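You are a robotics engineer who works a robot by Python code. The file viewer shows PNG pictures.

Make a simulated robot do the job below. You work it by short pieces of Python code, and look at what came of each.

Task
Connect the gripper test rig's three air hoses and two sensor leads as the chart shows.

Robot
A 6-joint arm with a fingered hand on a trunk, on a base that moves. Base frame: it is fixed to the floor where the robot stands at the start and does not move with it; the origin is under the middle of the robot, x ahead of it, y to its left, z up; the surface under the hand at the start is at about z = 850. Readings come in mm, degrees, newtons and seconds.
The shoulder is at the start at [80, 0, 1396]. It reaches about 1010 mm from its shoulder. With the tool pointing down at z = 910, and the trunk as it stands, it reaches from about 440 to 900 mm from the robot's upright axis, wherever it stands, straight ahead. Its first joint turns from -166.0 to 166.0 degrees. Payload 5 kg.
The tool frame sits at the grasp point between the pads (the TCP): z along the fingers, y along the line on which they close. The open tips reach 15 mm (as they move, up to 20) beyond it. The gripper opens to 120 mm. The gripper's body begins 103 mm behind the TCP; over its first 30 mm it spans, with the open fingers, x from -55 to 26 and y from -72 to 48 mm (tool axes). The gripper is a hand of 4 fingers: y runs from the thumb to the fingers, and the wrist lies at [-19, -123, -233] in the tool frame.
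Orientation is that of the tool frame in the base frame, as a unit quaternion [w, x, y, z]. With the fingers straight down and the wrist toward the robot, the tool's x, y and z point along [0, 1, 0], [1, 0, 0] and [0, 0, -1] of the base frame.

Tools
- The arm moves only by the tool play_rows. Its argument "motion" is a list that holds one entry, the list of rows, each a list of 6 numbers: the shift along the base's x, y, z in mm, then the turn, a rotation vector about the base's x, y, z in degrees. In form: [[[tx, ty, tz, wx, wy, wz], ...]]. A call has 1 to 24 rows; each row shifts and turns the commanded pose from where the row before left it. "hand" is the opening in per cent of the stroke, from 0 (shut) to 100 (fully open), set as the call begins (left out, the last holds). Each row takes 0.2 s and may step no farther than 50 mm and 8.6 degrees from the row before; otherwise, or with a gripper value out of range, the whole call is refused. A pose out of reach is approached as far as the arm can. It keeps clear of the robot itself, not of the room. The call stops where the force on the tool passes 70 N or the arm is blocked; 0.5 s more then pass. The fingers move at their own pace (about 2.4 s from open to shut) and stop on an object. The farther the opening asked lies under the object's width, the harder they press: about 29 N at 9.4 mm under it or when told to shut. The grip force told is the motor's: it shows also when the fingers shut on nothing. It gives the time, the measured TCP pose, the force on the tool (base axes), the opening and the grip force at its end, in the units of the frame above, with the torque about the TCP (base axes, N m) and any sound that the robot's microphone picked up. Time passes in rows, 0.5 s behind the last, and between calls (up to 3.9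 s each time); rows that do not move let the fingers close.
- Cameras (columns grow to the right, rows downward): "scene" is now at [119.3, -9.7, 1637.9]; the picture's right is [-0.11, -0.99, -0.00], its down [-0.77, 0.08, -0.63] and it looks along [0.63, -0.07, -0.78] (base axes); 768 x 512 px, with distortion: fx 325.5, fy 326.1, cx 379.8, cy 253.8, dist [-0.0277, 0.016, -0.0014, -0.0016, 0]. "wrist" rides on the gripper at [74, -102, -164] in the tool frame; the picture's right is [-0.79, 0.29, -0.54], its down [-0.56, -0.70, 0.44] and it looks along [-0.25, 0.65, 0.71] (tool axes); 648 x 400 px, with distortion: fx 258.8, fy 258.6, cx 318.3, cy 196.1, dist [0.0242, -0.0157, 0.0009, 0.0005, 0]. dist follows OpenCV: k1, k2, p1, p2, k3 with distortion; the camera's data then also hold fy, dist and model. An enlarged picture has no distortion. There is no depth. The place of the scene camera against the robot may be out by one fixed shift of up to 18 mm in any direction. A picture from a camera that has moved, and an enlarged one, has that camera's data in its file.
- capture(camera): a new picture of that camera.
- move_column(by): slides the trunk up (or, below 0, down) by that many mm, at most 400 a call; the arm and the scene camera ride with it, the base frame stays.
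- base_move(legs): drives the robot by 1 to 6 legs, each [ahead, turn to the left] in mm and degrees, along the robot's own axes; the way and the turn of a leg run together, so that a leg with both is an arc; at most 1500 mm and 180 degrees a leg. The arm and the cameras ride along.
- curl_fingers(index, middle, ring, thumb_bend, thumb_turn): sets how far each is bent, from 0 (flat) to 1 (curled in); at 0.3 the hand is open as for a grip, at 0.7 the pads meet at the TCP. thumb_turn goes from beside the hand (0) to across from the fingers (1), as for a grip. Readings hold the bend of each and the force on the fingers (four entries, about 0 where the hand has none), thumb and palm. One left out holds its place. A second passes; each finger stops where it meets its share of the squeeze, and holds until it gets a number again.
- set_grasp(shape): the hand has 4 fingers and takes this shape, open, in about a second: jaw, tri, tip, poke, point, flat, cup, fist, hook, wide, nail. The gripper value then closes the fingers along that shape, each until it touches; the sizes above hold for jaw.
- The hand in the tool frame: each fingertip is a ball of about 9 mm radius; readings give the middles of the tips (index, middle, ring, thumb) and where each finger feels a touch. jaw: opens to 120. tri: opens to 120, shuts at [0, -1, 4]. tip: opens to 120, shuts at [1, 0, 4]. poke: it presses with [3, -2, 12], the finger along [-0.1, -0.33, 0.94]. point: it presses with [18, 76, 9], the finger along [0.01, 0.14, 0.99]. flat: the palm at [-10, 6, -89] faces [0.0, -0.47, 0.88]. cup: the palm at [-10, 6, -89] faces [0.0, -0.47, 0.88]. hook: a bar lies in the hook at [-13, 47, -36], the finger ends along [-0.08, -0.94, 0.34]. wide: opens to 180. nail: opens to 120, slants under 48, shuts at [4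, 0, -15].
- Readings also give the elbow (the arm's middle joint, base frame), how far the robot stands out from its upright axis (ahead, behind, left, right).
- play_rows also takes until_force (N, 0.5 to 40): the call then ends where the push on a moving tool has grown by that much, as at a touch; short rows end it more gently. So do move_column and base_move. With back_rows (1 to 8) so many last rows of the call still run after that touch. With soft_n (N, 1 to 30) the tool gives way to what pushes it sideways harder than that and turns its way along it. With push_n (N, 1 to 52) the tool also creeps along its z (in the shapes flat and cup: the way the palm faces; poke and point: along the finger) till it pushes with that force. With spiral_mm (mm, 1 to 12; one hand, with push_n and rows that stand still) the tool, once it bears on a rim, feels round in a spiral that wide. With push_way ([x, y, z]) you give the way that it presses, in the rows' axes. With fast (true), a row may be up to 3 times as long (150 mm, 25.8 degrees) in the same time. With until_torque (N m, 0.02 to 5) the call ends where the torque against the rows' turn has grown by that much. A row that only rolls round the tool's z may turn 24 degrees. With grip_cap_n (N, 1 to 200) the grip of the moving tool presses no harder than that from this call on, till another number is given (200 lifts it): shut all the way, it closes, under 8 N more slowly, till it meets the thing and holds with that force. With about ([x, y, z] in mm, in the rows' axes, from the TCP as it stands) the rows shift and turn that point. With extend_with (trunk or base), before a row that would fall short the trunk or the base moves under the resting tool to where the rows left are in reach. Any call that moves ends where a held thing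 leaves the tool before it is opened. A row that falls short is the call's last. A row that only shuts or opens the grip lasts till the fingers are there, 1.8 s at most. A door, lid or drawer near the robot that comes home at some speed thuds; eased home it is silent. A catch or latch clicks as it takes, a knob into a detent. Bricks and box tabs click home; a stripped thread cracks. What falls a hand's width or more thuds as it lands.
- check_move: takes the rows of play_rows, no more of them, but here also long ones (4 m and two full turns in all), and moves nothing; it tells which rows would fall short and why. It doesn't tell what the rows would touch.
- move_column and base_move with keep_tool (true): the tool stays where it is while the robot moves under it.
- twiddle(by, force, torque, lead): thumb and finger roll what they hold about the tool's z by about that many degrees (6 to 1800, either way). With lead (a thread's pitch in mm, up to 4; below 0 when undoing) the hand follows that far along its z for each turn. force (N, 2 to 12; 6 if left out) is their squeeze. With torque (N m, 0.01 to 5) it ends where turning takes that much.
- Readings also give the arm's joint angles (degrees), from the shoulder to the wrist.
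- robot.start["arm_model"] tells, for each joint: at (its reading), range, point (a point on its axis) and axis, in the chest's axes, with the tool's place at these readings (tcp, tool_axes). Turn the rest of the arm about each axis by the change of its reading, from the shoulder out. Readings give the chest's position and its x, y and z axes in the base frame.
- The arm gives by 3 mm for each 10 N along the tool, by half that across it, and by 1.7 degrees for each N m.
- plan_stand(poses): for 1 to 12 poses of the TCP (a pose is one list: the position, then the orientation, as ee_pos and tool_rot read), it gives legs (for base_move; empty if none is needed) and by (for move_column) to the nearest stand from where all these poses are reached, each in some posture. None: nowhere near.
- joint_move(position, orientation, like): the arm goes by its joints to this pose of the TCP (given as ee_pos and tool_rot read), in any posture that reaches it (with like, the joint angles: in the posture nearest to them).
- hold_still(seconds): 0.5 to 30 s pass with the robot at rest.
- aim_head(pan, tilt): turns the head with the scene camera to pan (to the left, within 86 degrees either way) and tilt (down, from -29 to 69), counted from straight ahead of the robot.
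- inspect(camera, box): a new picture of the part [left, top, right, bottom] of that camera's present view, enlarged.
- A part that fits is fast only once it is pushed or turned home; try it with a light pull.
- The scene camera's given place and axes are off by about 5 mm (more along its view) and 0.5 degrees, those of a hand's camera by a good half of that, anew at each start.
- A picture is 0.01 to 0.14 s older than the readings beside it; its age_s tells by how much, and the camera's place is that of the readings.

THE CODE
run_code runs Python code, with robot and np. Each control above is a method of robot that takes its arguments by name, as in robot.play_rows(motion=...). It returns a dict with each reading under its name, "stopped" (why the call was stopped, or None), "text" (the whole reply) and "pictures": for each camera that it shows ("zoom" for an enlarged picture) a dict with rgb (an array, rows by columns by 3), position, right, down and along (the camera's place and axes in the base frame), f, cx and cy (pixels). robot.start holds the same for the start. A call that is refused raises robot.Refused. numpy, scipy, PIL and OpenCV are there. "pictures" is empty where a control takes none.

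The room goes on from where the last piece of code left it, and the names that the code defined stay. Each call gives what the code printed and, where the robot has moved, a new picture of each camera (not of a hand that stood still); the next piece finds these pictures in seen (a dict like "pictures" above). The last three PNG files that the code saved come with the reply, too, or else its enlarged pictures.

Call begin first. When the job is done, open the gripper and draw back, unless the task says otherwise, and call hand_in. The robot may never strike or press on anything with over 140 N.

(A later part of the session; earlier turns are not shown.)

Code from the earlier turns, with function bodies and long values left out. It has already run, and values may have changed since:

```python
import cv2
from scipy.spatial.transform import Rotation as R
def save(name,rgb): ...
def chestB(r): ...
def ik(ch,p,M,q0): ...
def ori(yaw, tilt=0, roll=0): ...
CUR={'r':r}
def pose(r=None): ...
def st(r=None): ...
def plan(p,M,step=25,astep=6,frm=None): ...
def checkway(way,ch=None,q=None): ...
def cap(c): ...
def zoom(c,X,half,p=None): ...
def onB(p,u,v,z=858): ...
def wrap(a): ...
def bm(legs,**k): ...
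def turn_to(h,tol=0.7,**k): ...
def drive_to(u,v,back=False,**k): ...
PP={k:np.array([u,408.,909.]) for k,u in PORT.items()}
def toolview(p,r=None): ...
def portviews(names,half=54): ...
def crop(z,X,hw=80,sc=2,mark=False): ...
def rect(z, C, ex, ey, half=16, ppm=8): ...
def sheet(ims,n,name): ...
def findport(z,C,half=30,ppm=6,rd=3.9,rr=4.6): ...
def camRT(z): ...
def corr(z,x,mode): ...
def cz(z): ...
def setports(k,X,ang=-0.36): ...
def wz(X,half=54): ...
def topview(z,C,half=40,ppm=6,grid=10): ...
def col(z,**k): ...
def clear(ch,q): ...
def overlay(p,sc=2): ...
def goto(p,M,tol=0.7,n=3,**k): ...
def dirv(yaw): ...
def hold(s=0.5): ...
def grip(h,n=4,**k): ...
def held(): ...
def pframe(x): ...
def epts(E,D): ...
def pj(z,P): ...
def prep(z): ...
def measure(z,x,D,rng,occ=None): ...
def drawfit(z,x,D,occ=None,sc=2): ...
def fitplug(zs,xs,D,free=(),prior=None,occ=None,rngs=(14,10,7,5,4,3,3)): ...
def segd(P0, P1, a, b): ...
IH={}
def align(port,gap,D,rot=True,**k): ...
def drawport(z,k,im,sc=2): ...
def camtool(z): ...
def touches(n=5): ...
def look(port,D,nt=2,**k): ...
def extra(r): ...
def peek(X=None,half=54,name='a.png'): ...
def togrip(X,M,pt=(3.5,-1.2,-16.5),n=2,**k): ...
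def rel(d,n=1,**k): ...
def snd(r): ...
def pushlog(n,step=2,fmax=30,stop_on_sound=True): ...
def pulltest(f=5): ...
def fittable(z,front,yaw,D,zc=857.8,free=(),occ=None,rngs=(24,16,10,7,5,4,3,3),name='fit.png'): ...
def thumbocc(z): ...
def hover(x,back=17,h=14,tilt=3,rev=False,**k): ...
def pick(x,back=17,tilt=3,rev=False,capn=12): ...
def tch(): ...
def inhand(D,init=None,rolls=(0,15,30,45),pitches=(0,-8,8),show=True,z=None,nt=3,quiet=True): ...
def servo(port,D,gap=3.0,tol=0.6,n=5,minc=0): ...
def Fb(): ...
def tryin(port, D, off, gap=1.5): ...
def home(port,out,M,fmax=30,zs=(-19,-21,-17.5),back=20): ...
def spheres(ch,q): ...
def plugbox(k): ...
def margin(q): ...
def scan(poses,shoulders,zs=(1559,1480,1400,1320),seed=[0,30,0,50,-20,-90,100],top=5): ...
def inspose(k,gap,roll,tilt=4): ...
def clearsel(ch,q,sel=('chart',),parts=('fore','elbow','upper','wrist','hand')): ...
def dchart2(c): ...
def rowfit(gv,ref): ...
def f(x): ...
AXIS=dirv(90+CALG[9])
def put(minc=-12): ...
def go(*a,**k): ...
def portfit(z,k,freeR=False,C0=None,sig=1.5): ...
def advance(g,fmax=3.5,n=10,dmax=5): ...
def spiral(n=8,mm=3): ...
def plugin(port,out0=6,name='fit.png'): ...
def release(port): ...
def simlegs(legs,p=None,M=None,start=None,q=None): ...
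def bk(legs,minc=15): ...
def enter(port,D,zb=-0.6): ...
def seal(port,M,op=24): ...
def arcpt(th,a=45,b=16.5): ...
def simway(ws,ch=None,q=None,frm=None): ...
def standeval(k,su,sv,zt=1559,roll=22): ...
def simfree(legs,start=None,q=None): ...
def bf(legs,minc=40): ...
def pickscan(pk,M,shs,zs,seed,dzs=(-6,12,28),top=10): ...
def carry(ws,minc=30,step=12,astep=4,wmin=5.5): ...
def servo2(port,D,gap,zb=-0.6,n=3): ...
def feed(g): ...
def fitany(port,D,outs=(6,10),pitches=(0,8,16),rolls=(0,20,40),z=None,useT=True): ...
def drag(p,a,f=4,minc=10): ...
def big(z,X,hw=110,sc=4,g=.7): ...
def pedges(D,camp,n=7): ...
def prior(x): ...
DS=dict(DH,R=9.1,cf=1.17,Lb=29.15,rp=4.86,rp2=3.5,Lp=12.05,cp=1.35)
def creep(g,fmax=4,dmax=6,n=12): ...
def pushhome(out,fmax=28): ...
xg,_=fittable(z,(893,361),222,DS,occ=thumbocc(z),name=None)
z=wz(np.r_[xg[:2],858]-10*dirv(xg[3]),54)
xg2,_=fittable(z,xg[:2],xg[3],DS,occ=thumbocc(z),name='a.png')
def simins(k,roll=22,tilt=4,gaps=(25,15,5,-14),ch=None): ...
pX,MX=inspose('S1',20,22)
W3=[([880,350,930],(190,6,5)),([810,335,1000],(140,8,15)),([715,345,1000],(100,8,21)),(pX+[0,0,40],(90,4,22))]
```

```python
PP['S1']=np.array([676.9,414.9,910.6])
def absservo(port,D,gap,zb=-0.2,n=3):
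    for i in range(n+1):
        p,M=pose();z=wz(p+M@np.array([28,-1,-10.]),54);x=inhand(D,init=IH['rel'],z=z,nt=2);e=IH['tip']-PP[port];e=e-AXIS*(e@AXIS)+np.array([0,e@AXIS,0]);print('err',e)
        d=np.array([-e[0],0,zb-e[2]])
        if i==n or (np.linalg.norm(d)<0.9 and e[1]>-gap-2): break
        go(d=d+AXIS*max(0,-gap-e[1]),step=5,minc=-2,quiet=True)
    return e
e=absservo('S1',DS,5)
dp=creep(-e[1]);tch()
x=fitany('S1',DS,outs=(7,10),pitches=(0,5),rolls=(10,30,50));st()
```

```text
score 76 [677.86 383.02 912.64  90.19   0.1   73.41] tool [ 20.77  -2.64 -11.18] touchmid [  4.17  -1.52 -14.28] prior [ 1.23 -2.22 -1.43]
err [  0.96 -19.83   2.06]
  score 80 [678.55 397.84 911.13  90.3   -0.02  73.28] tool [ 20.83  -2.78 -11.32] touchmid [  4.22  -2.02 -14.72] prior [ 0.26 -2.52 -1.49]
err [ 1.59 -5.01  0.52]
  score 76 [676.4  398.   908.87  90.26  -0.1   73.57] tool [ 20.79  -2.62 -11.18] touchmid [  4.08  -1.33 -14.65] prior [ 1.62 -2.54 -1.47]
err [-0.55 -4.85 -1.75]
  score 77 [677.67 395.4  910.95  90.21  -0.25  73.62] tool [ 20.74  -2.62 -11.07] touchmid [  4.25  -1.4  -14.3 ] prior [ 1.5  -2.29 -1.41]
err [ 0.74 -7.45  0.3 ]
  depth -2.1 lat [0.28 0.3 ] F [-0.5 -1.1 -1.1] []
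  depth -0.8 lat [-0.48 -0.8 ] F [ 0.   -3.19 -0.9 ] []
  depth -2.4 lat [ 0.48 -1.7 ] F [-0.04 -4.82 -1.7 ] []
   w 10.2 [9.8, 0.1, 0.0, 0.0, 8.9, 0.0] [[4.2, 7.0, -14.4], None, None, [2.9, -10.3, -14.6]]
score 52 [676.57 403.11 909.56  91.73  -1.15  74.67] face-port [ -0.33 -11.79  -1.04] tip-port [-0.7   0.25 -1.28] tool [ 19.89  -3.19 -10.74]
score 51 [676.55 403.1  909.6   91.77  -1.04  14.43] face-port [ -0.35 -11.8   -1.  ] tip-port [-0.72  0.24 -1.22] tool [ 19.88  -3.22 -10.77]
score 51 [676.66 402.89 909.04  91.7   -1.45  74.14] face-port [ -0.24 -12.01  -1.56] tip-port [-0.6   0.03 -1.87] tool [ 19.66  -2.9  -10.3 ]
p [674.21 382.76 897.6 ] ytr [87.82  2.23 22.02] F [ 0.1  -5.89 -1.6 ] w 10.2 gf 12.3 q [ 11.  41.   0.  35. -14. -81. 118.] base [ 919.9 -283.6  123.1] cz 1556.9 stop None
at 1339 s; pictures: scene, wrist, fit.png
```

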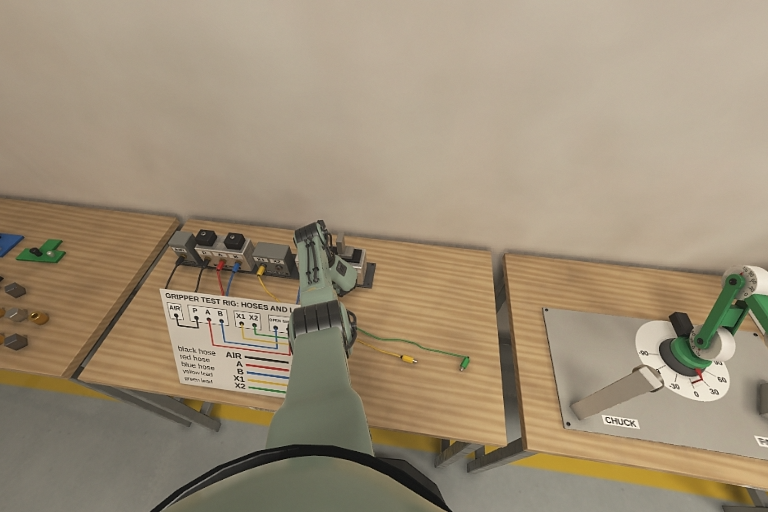

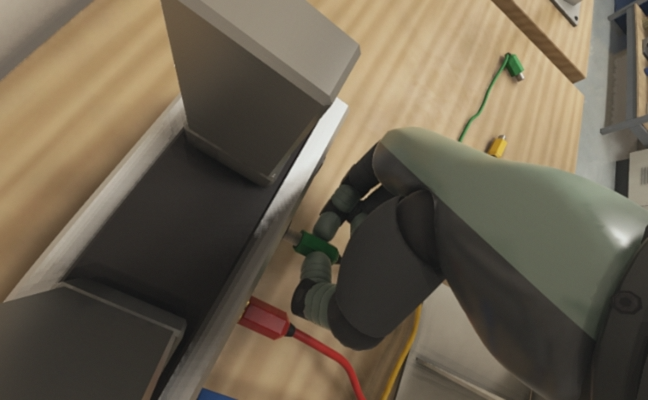

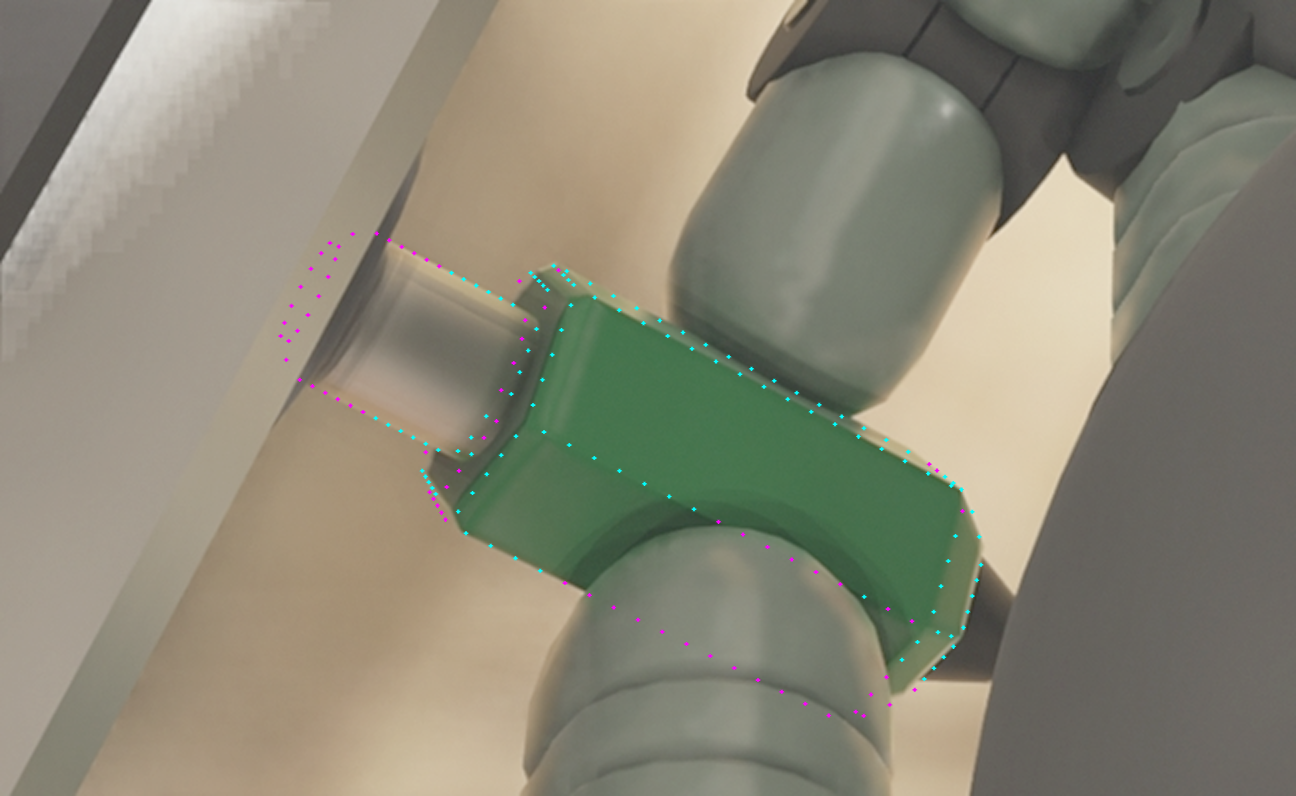

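```python
rel(-AXIS*1.0,2);hold();p0=pose()[0].copy();print(Fb())
for i in range(4):
    rel([0,0,-0.8],2);r=hold();print(i,pose()[0]-p0,Fb(),r.get('touch'))
    if Fb()[1]>-1.6: break
x=fitany('S1',DS,outs=(8,11),pitches=(0,5),rolls=(15,45))
```

```text
[ 0.34 -5.55 -0.7 ]
0 [-0.01 -0.14 -0.2 ] [-0.97 -4.97 -0.7 ] [[4.4, 6.8, -14.4], None, None, [3.2, -10.3, -13.9]]
1 [-0.32  1.58 -0.6 ] [-0.38 -4.58 -0.2 ] [[3.8, 7.5, -13.6], None, None, [2.8, -10.3, -14.4]]
2 [-0.62  1.32 -0.7 ] [ 0.58 -5.07 -0.1 ] [[4.1, 7.2, -14.3], None, None, [3.5, -9.9, -13.5]]
3 [-0.52  0.74 -0.4 ] [ 0.89 -4.67  0.5 ] [[3.5, 6.4, -14.2], None, None, [2.7, -10.0, -14.4]]
score 53 [676.1  403.25 908.84  91.95   4.01  74.53] face-port [ -0.8  -11.65  -1.76] tip-port [-1.21  0.36 -0.92] tool [ 20.08  -3.85 -12.23]
score 53 [676.09 403.26 908.87  91.95   4.07  14.53] face-port [ -0.81 -11.64  -1.73] tip-port [-1.22  0.37 -0.87] tool [ 20.09  -3.87 -12.26]
score 52 [676.14 403.37 908.45  91.77   2.66  14.62] face-port [ -0.76 -11.53  -2.15] tip-port [-1.13  0.5  -1.59] tool [ 20.19  -3.67 -11.88]
at 1347 s; pictures: scene, wrist, fit.png
```

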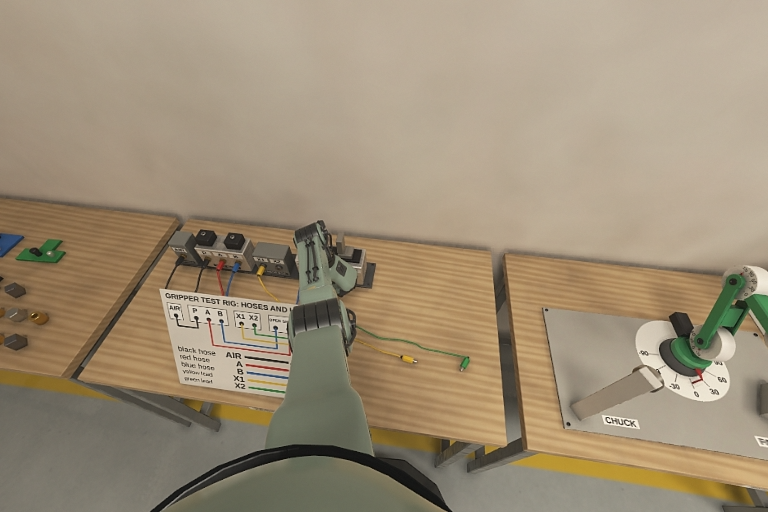

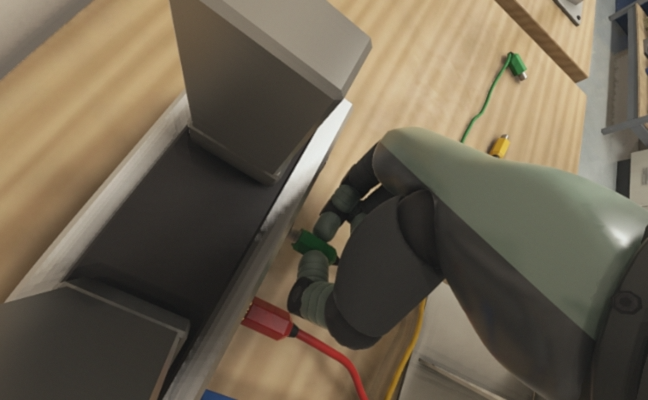

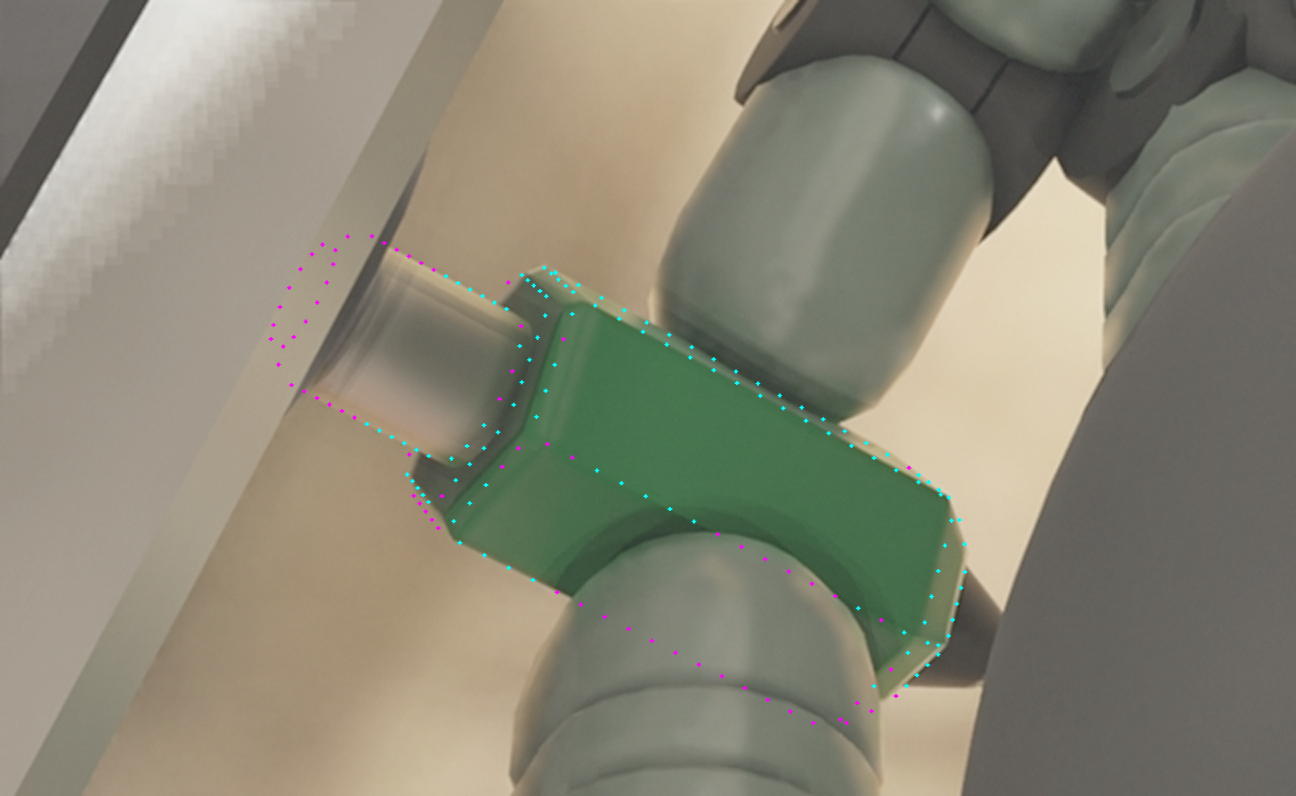

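```python
def ringov(z,C,name,sc=2,g=.7,rs=(11.85,5.3)):
    im=z['rgb'].astype(float);im=cv2.resize((255*(im/im.max())**g).astype(np.uint8),None,fx=sc,fy=sc,interpolation=cv2.INTER_CUBIC)
    ex=np.cross(AXIS,[0,0,1])
    for Rr in rs:
        t=np.radians(np.arange(0,360,10.));P=C+Rr*(np.outer(np.cos(t),ex)+np.outer(np.sin(t),[0,0,1]))
        for u in (pj(z,P)+.5)*sc-.5: cv2.circle(im,(int(round(u[0])),int(round(u[1]))),1,(255,0,0),-1)
    save(name,im)
ringov(IH['z'],PP['S1'],'a.png')
rel(-AXIS*9,3);rel([0,0,1.5],2);hold();print(Fb())
p,M=pose();Rr=R.from_rotvec(np.array([1,0,0.])*0,degrees=True).as_matrix()
go(d=-AXIS*12,minc=3,step=5)
e=look('S1',DS);ringov(IH['z'],PP['S1'],'b.png')
```

```text
[-0.32  0.52 -0.4 ]
clr (8, 'finger', 'plugSHUT') p [673.37 363.82 898.5 ] ytr [87.88  2.29 22.15] F [ 0.34  0.83 -1.2 ] w 11.5 gf 12.2 q [ 10.  36.   0.  46. -14. -86. 117.] base [ 919.9 -283.6  123.1] cz 1556.4 stop None
  score 66 [676.97 384.04 911.25  91.04   3.43  70.55] tool [ 20.87  -3.8  -11.74] touchmid [  4.65  -1.92 -15.18] prior [ 1.67 -3.38 -2.82]
ERR [  0.32 -19.13   1.38] yaw 91.0 pitch 3.4 port shift [-0.43  0.29 -0.01] R 11.85 w 10.8
at 1351 s; pictures: scene, wrist, a.png, fit.png, b.png
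```

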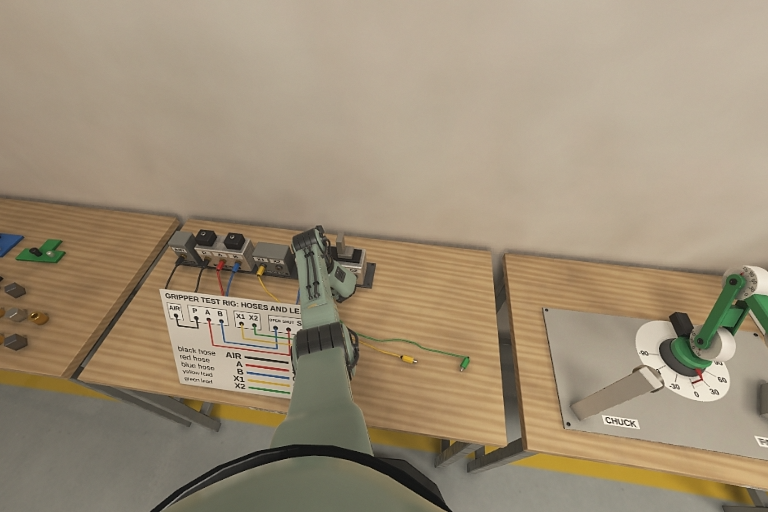

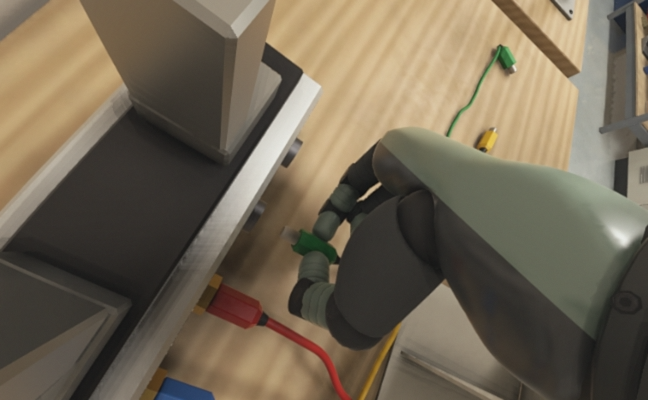

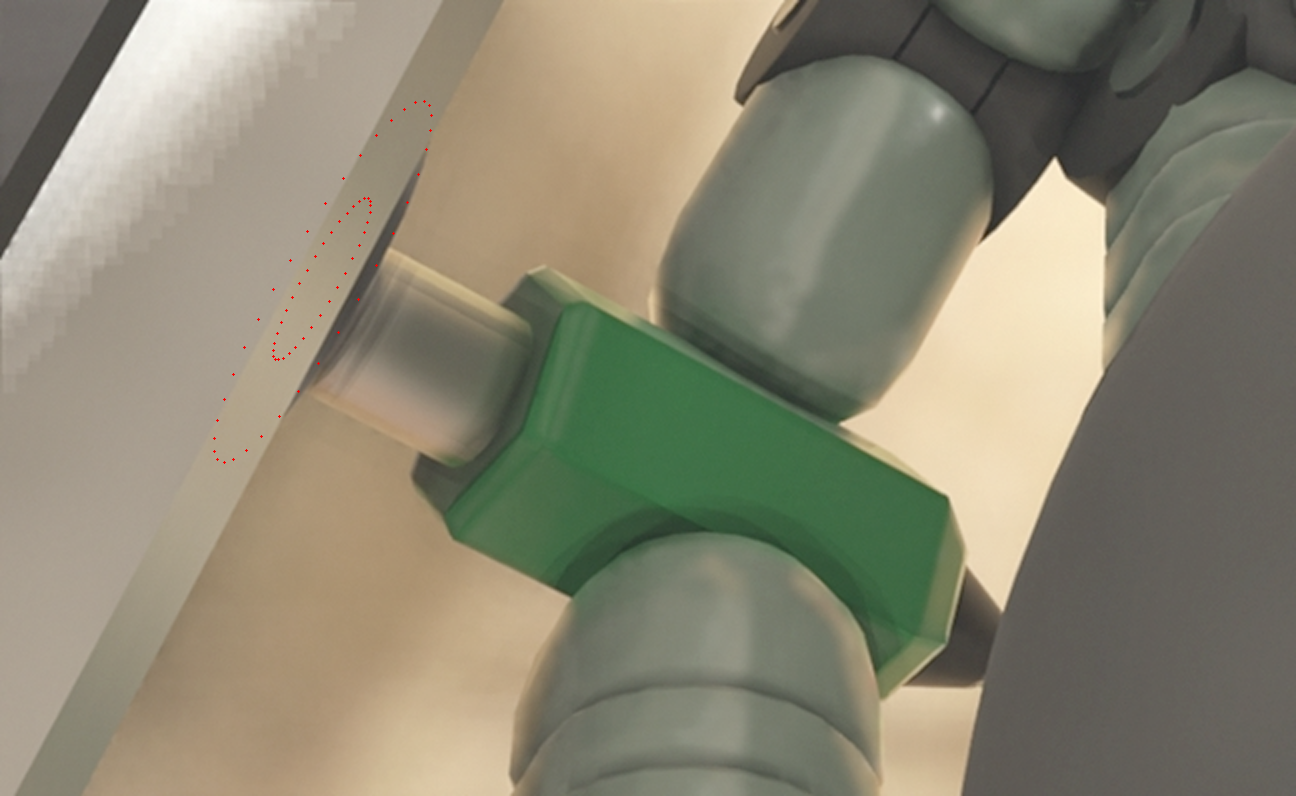

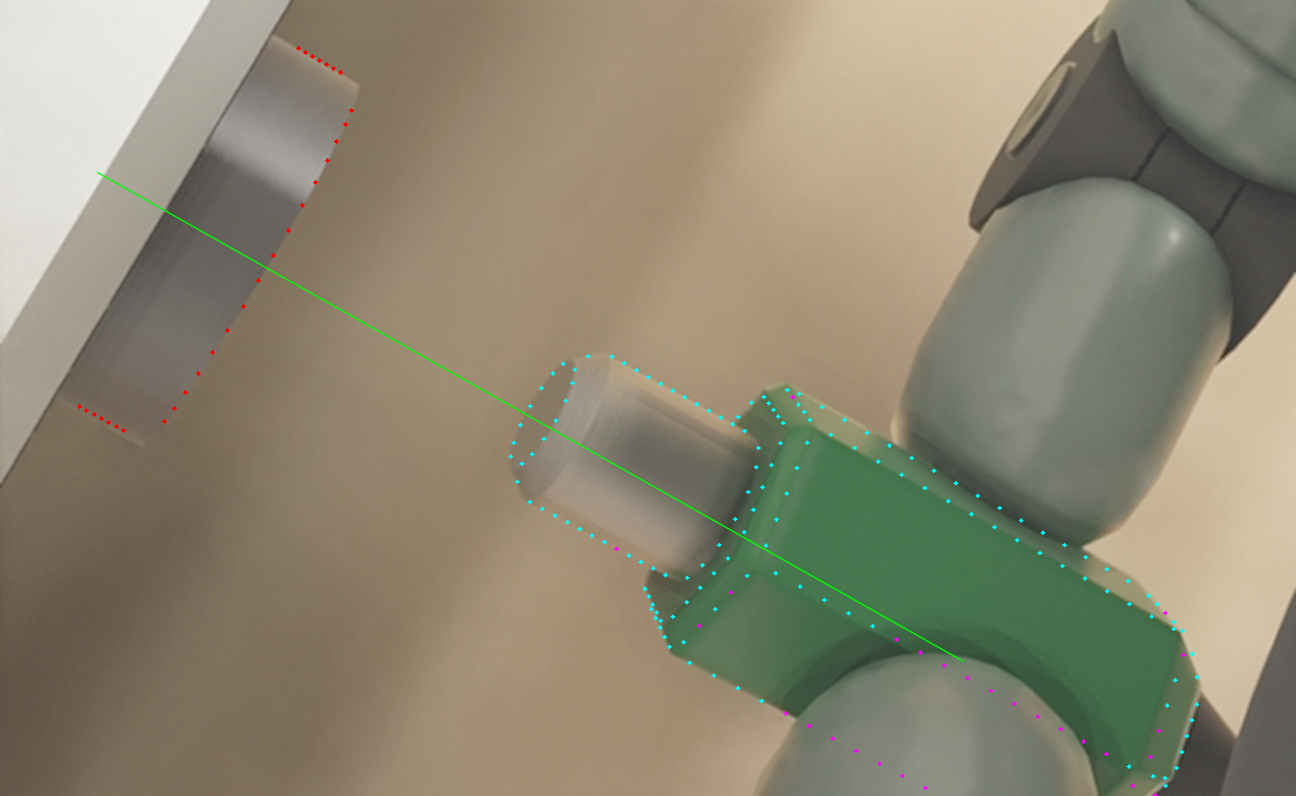

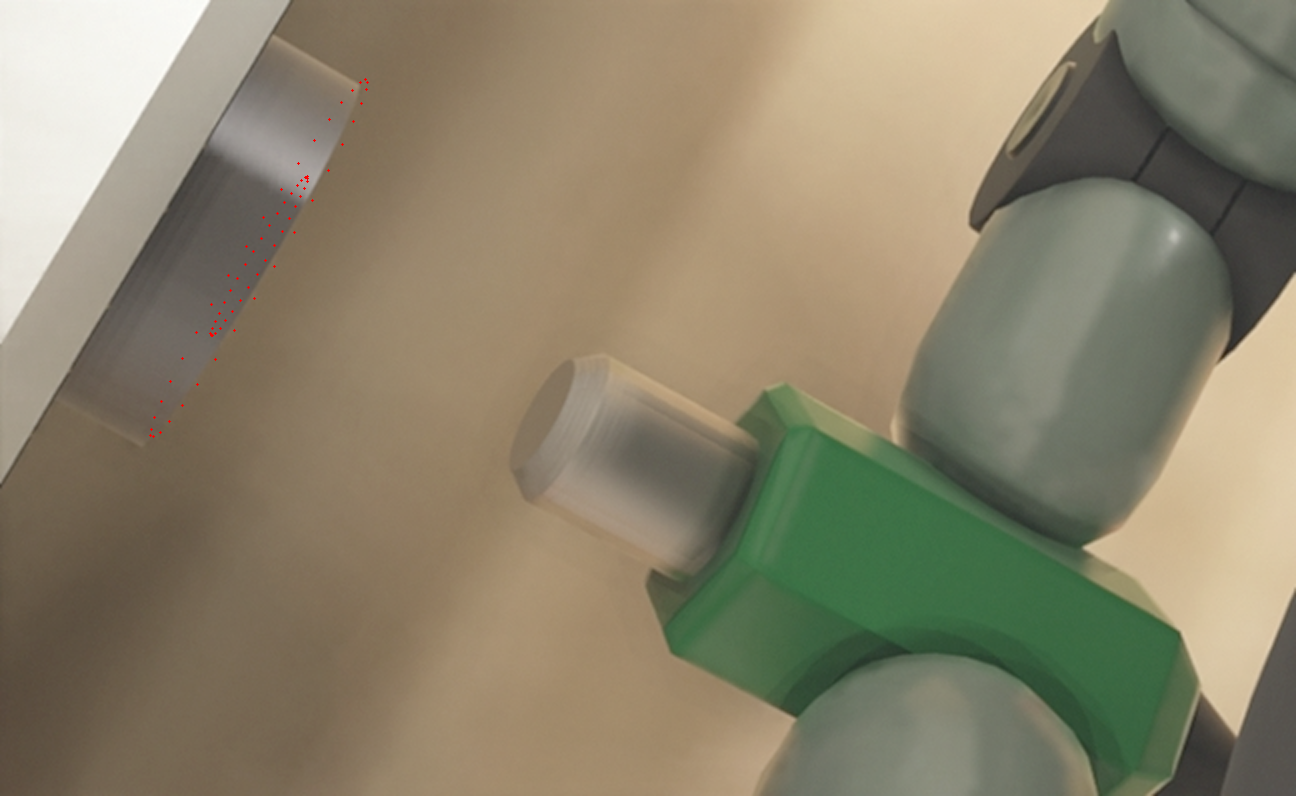

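```python
PP['S1']=np.array([676.7,415.0,910.6])
p,M=pose();Rr=R.from_rotvec([-1.2,0,-1.0],degrees=True).as_matrix()
go(p=IH['tip']+Rr@(p-IH['tip'])+AXIS*8,M=Rr@M,minc=3,step=5)
col(1545,keep_tool=True)
def absservo(port,D,gap,zb=0.,ub=0.,n=5,tol=0.7):
    for i in range(n+1):
        p,M=pose();z=wz(p+M@np.array([28,-1,-10.]),54);x=inhand(D,init=IH['rel'],z=z,nt=2);e=IH['tip']-PP[port];e=e-AXIS*(e@AXIS)+np.array([0,e@AXIS,0]);print('err',e)
        d=np.array([ub-e[0],0,zb-e[2]])
        if i==n or (np.linalg.norm(d)<tol and e[1]>-gap-1.5): break
        rel(d*(1 if i==0 else .7)+AXIS*max(0,-gap-e[1])*.9,2)
    return e
e=absservo('S1',DS,3,zb=0.1,ub=0.2)
dp=creep(-e[1],fmax=3.2);tch()
x=fitany('S1',DS,outs=(7,10),pitches=(0,5),rolls=(10,30,50));st()
```

```text
clr (10, 'finger', 'plugSHUT') p [673.13 372.91 897.9 ] ytr [86.45  1.14 21.89] F [-0.11  0.43 -0.6 ] w 10.7 gf 12.0 q [ 11.  39.   0.  39. -14. -84. 118.] base [ 919.9 -283.6  123.1] cz 1556.4 stop None
p [674.34 373.04 899.5 ] ytr [86.54  1.05 21.92] F [ 0.58  0.24 -0.5 ] w 10.7 gf 11.8 q [ 11.  38.   0.  43. -14. -87. 118.] base [ 919.9 -283.6  123.1] cz 1547.4 stop None
  score 65 [676.59 394.25 912.25  90.15   2.69  71.46] tool [ 20.86  -3.92 -11.77] touchmid [  4.7   -2.15 -15.07] prior [ 1.28 -3.3  -2.94]
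err [-0.12 -8.71  2.22]
  score 64 [676.19 398.37 909.62  89.99   1.96  71.22] tool [ 20.78  -3.67 -11.36] touchmid [  4.35  -2.07 -14.92] prior [ 1.04 -3.39 -2.72]
err [-0.5  -4.59 -0.57]
  score 65 [676.89 398.88 910.06  90.38   3.02  70.91] tool [ 20.74  -3.9  -11.62] touchmid [  5.12  -1.78 -14.68] prior [ 2.01 -3.14 -3.21]
err [ 0.12 -4.08  0.1 ]
  depth -1.5 lat [ 0.17 -1.7 ] F [ 0.78  0.02 -0.3 ] []
  depth -0.0 lat [-0.23 -1.2 ] F [ 0.46 -0.53 -0.7 ] []
  depth 0.6 lat [ 1.09 -0.4 ] F [ 0.   -2.13 -0.9 ] []
  depth 1.8 lat [-0.53 -0.9 ] F [ 1.04 -2.55  0.  ] []
  depth 4.6 lat [ 0.51 -0.8 ] F [ 1.18 -3.62 -0.8 ] []
   w 10.9 [9.3, 0.1, 0.0, 0.0, 7.6, 0.1] [[5.0, 7.6, -13.7], None, None, [3.7, -9.7, -15.0]]
score 59 [677.07 404.67 908.24  89.77   2.12  69.57] face-port [  0.37 -10.33  -2.36] tip-port [ 0.42  1.71 -1.91] tool [ 20.27  -3.23 -11.37]
score 55 [677.11 404.58 908.01  89.58   1.84   9.89] face-port [  0.41 -10.42  -2.59] tip-port [ 0.5   1.63 -2.21] tool [ 20.18  -3.1  -11.17]
score 53 [677.12 404.57 907.97  89.38   1.86  10.44] face-port [  0.42 -10.43  -2.63] tip-port [ 0.55  1.61 -2.24] tool [ 20.17  -3.08 -11.14]
p [674.28 387.07 896.6 ] ytr [86.46  1.19 21.99] F [ 1.55 -3.29 -0.1 ] w 10.9 gf 13.0 q [ 11.  42.   0.  34. -14. -83. 118.] base [ 919.9 -283.6  123.1] cz 1547.5 stop None
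at 1365 s; pictures: scene, wrist, fit.png
```

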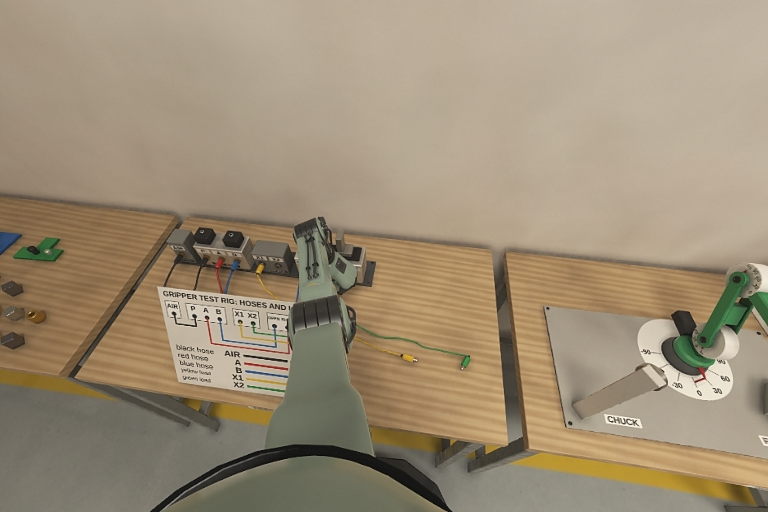

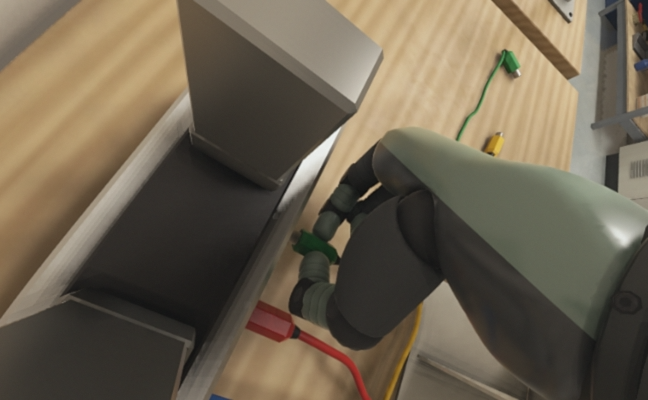

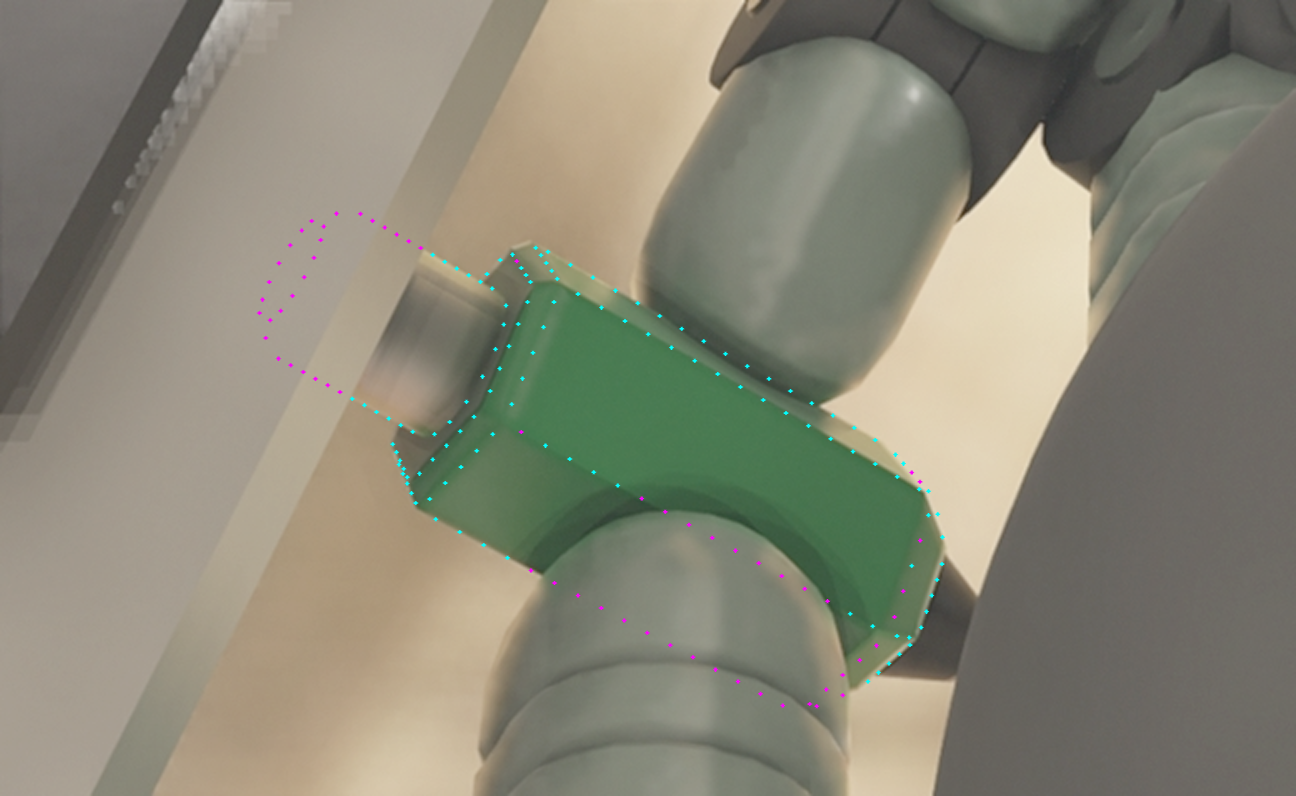

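```python
rel([0.8,0,0.3],2)
dp=creep(0,fmax=6,dmax=5,n=4)
x=fitany('S1',DS,outs=(6,10),pitches=(0,5),rolls=(10,30,50));st()
```

```text
depth -0.2 lat [-0.65 -0.5 ] F [ 0.25 -2.71 -0.3 ] []
  depth 1.5 lat [ 0.95 -1.  ] F [ 1.94 -4.95  0.5 ] []
  depth 2.3 lat [-0.41 -1.6 ] F [ 1.14 -4.19 -0.7 ] []
  depth 4.2 lat [-0.5  0.6] F [ 1.11 -5.67 -0.7 ] []
score 37 [678.49 408.72 909.    91.23  -3.45  11.33] face-port [ 1.79 -6.28 -1.6 ] tip-port [ 1.53  5.75 -2.33] tool [ 20.3   -3.34 -10.86]
score 36 [678.52 408.82 909.03  91.1   -3.87  71.18] face-port [ 1.82 -6.18 -1.57] tip-port [ 1.59  5.84 -2.38] tool [ 20.4   -3.33 -10.9 ]
score 31 [679.03 408.9  911.35  89.97   2.23   7.47] face-port [ 2.33 -6.1   0.75] tip-port [2.34 5.95 1.22] tool [ 20.56  -3.72 -13.24]
p [674.54 389.96 897.5 ] ytr [86.57  1.16 21.88] F [-0.4  -6.07 -0.8 ] w 11.0 gf 11.7 q [ 12.  44.   0.  32. -14. -82. 118.] base [ 919.9 -283.6  123.1] cz 1546.6 stop None
at 1373 s; pictures: scene, wrist, fit.png
```

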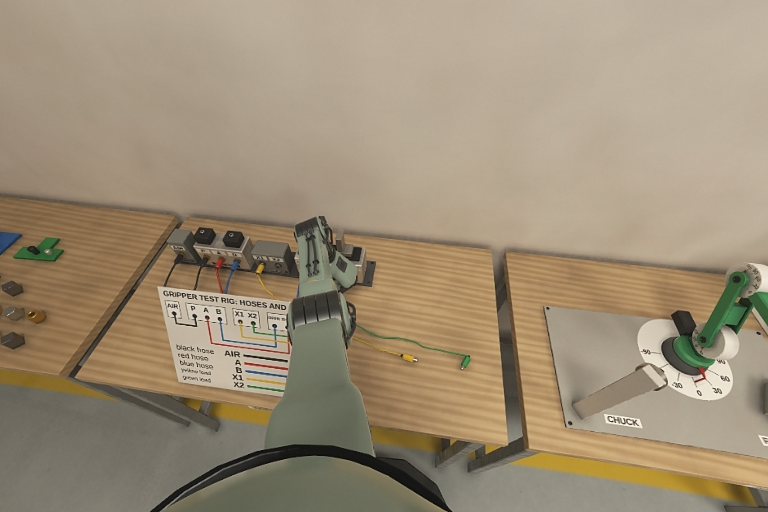

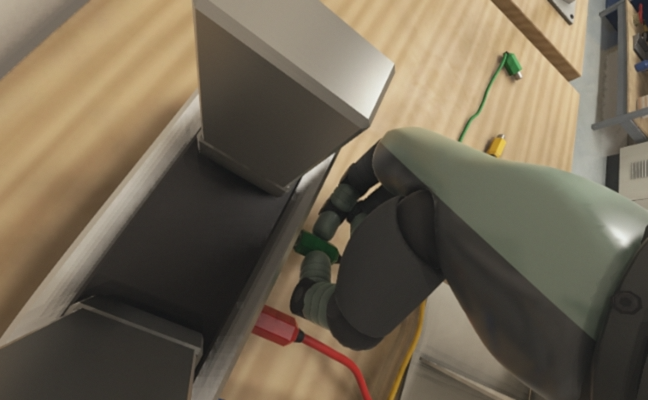

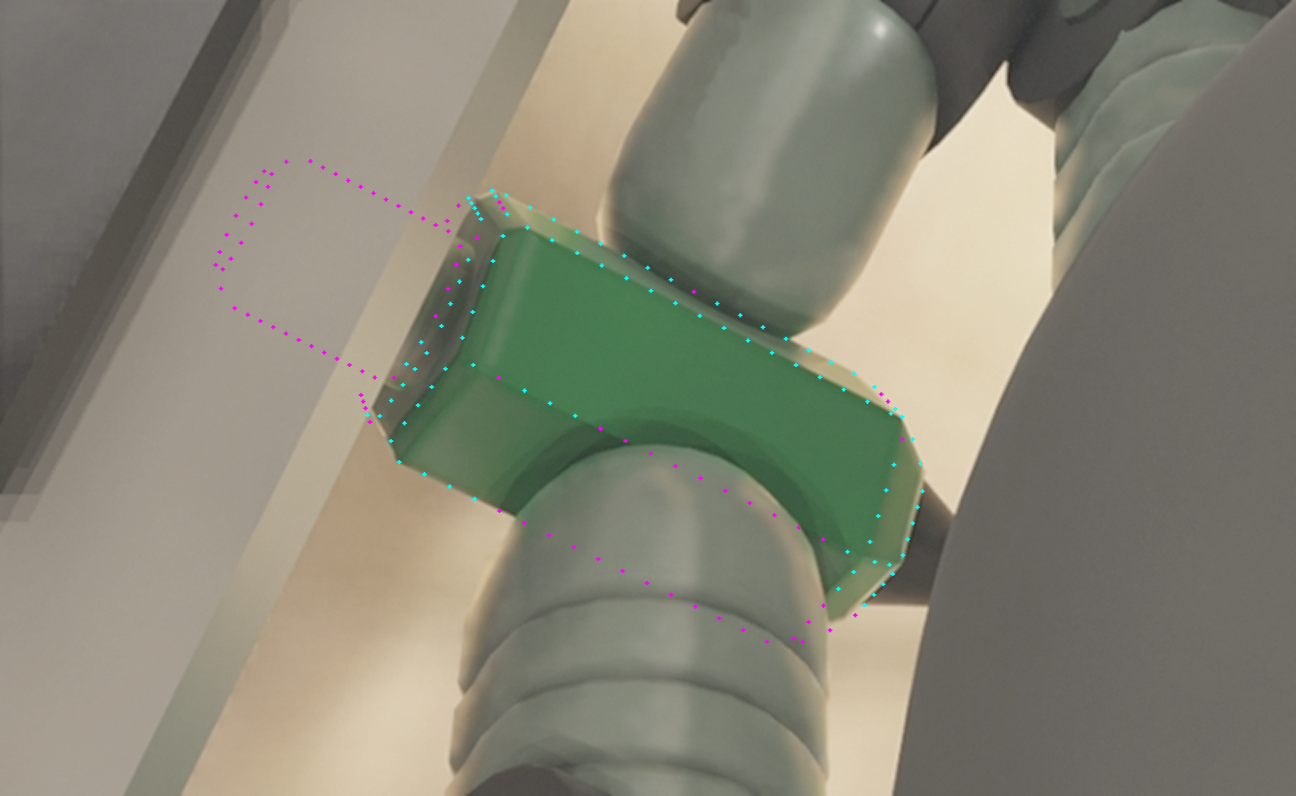

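```python
p,M=pose();ch=chestB(CUR['r']);q=np.array(CUR['r']['joint angles'])
for g in (0,5,9): q,er=ik(ch,p+AXIS*g,M,q);print(g,round(er,1),q.round(),clear(ch,q))
r=pushlog(2,1.5,7.5)
while Fb()[1]<-4.5: rel(-AXIS*1.5,2)
r=grip(0,5,grip_cap_n=200);tch()
s=[]
if r['finger_force']>18: s=pushhome(5)
if s: pulltest(4.5)
peek(PP['S1']-AXIS*15)
```

```text
0 0.0 [ 12.  44.   0.  32. -14. -82. 118.] (11, 'palm', 'grip')
5 0.0 [ 12.  46.   0.  28. -14. -80. 119.] (6, 'palm', 'grip')
9 0.0 [ 12.  48.   0.  24. -14. -78. 119.] (2, 'palm', 'grip')
0 [674.65 390.45 898.  ] F [ 0.04 -7.94  0.9 ] w 10.2 touch [[4.2, 6.6, -13.5], None, None, [4.6, -8.7, -13.7]] [] None
w 8.1 gf 29.2 ff [25.3, 0.1, 0.0, 0.0, 26.2, 0.0] tips [[5.4, 12.5, -15.7], [-10.1, -3.1, -70.0], [4.0, -15.4, -17.0]] F [-0.25 -2.75  0.3 ] None
   w 8.1 [25.3, 0.1, 0.0, 0.0, 26.2, 0.0] [[3.1, 7.5, -12.3], None, None, [5.3, -9.0, -14.2]]
0 adv -0.2 F [-0.7  -6.33  0.4 ] gf 29.0 w 8.0 [] None
1 adv 0.2 F [-1.04 -7.16  1.8 ] gf 29.1 w 8.0 [] None
2 adv 0.7 F [ -0.29 -12.88   3.2 ] gf 29.3 w 8.0 [] None
3 adv 1.2 F [  0.77 -15.15   2.2 ] gf 29.3 w 8.0 [] None
4 adv 2.4 F [  1.69 -18.32   3.7 ] gf 28.9 w 8.0 [] None
5 adv 5.5 F [  1.23 -19.92   6.5 ] gf 29.3 w 7.8 [] None
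6 adv 5.8 F [  1.83 -22.59   6.6 ] gf 29.2 w 7.7 [] None
7 adv 8.5 F [  3.85 -25.2    6.2 ] gf 29.1 w 7.8 [] None
8 adv 8.9 F [  1.13 -24.67   7.8 ] gf 28.7 w 7.9 [] None
9 adv 8.9 F [  2.12 -24.59   8.4 ] gf 28.5 w 8.0 [] None
10 adv 9.3 F [  0.7 -25.7   3.4] gf 28.7 w 7.6 [] None
11 adv 9.8 F [  1.93 -24.36   3.6 ] gf 29.2 w 7.5 [] None
12 adv 9.9 F [  0.66 -25.2    4.8 ] gf 28.7 w 7.4 [] None
13 adv 10.4 F [ -0.04 -25.15   3.8 ] gf 28.7 w 7.6 [] None
at 1384 s; pictures: scene, wrist, a.png
```

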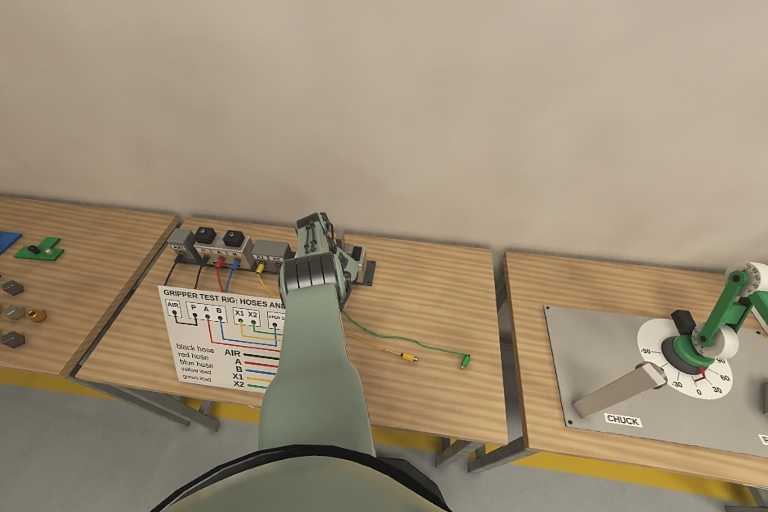

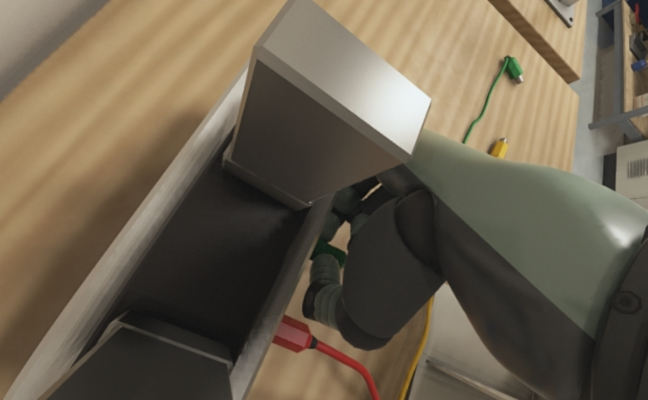

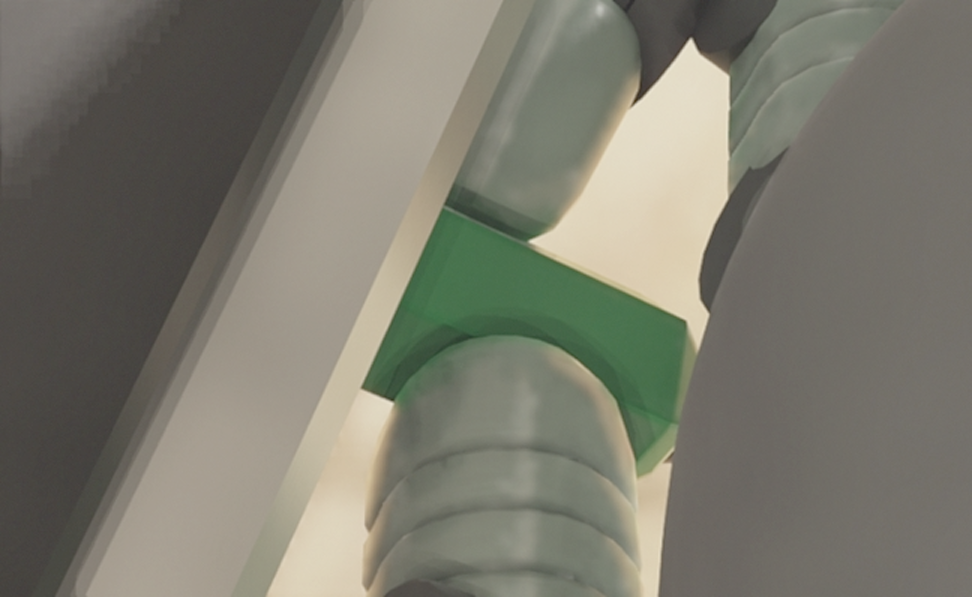

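```python
st();print(CUR['r']['text'][-500:])
for i in range(20):
    F=Fb()
    if F[1]>-2: break
    r=rel(-AXIS*(3 if F[1]<-8 else 1.5),2);print('  back',pose()[0],Fb(),snd(r))
r=grip(24,6)
togrip(PP['S1']-AXIS*(6+20),ori(90,5,22),pt=(3.5,-1.2,-17.0))
x=plugin('S1');print('chart',clearsel(chestB(CUR['r']),CUR['r']['joint angles']))
```

```text
p [675.46 400.6  897.6 ] ytr [85.98  0.85 21.71] F [ -0.04 -25.15   3.8 ] w 7.6 gf 28.7 q [ 12.  53.   0.  12. -15. -72. 121.] base [ 919.8 -283.7  123.1] cz 1545.3 stop None
-, [-5.9, -7.6, -13.2]]
joint angles: [11.9, 53.3, 0.0, 12.3, -14.8, -72.3, 120.8]
elbow: [1073.0, -658.4, 1333.1]
joints allow a turn about the tool's z of: [0.0, -150.0]
trunk travel left (down, up): [-825.0, 15.0]
robot x, y, heading: [941.2, -1065.3, 81.9]
stands out: [809.0, 296.0, 338.0, 338.0]
chest position: [938.5, -1069.9, 1545.3]
chest axes: [[0.1424, 0.9898, 0.0029], [-0.9898, 0.1424, -0.0016], [-0.002, -0.0026, 1.0]]
head pan, tilt: [-24.9, 52.0]
stops so far: 3, the hardest at 76 N
  back [676.32 400.69 898.2 ] [  1.16 -16.66   1.1 ] []
  back [676.65 400.31 898.6 ] [-0.88 -9.01 -0.8 ] []
  back [675.58 398.18 899.8 ] [ 0.31 -3.85 -1.6 ] []
  back [675.27 397.78 900.2 ] [ 0.65 -1.96  0.4 ] []
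w 29.8 gf 0.0 ff [0.0, 0.1, 0.0, 0.0, 0.0, 0.0] tips [[3.7, 24.0, -14.8], [-11.6, -4.1, -55.5], [1.7, -25.1, -16.2]] F [ 0.36  0.05 -0.5 ] None
pinch err [ 0.75  0.52 -1.29]
p [671.01 387.93 892.7 ] ytr [89.98  4.8  21.91] F [ 0.1  -0.57  0.3 ] w 29.8 gf 0.1 q [ 11.  38.   0.  41. -16. -82. 117.] base [ 919.8 -283.7  123.1] cz 1547.0 stop None
seated plug [678.35 410.74 907.81  91.71   0.06  16.19] rel port [ 1.65 -4.26 -2.79] score 72
chart 19
at 1391 s; pictures: scene, wrist, fit.png
```

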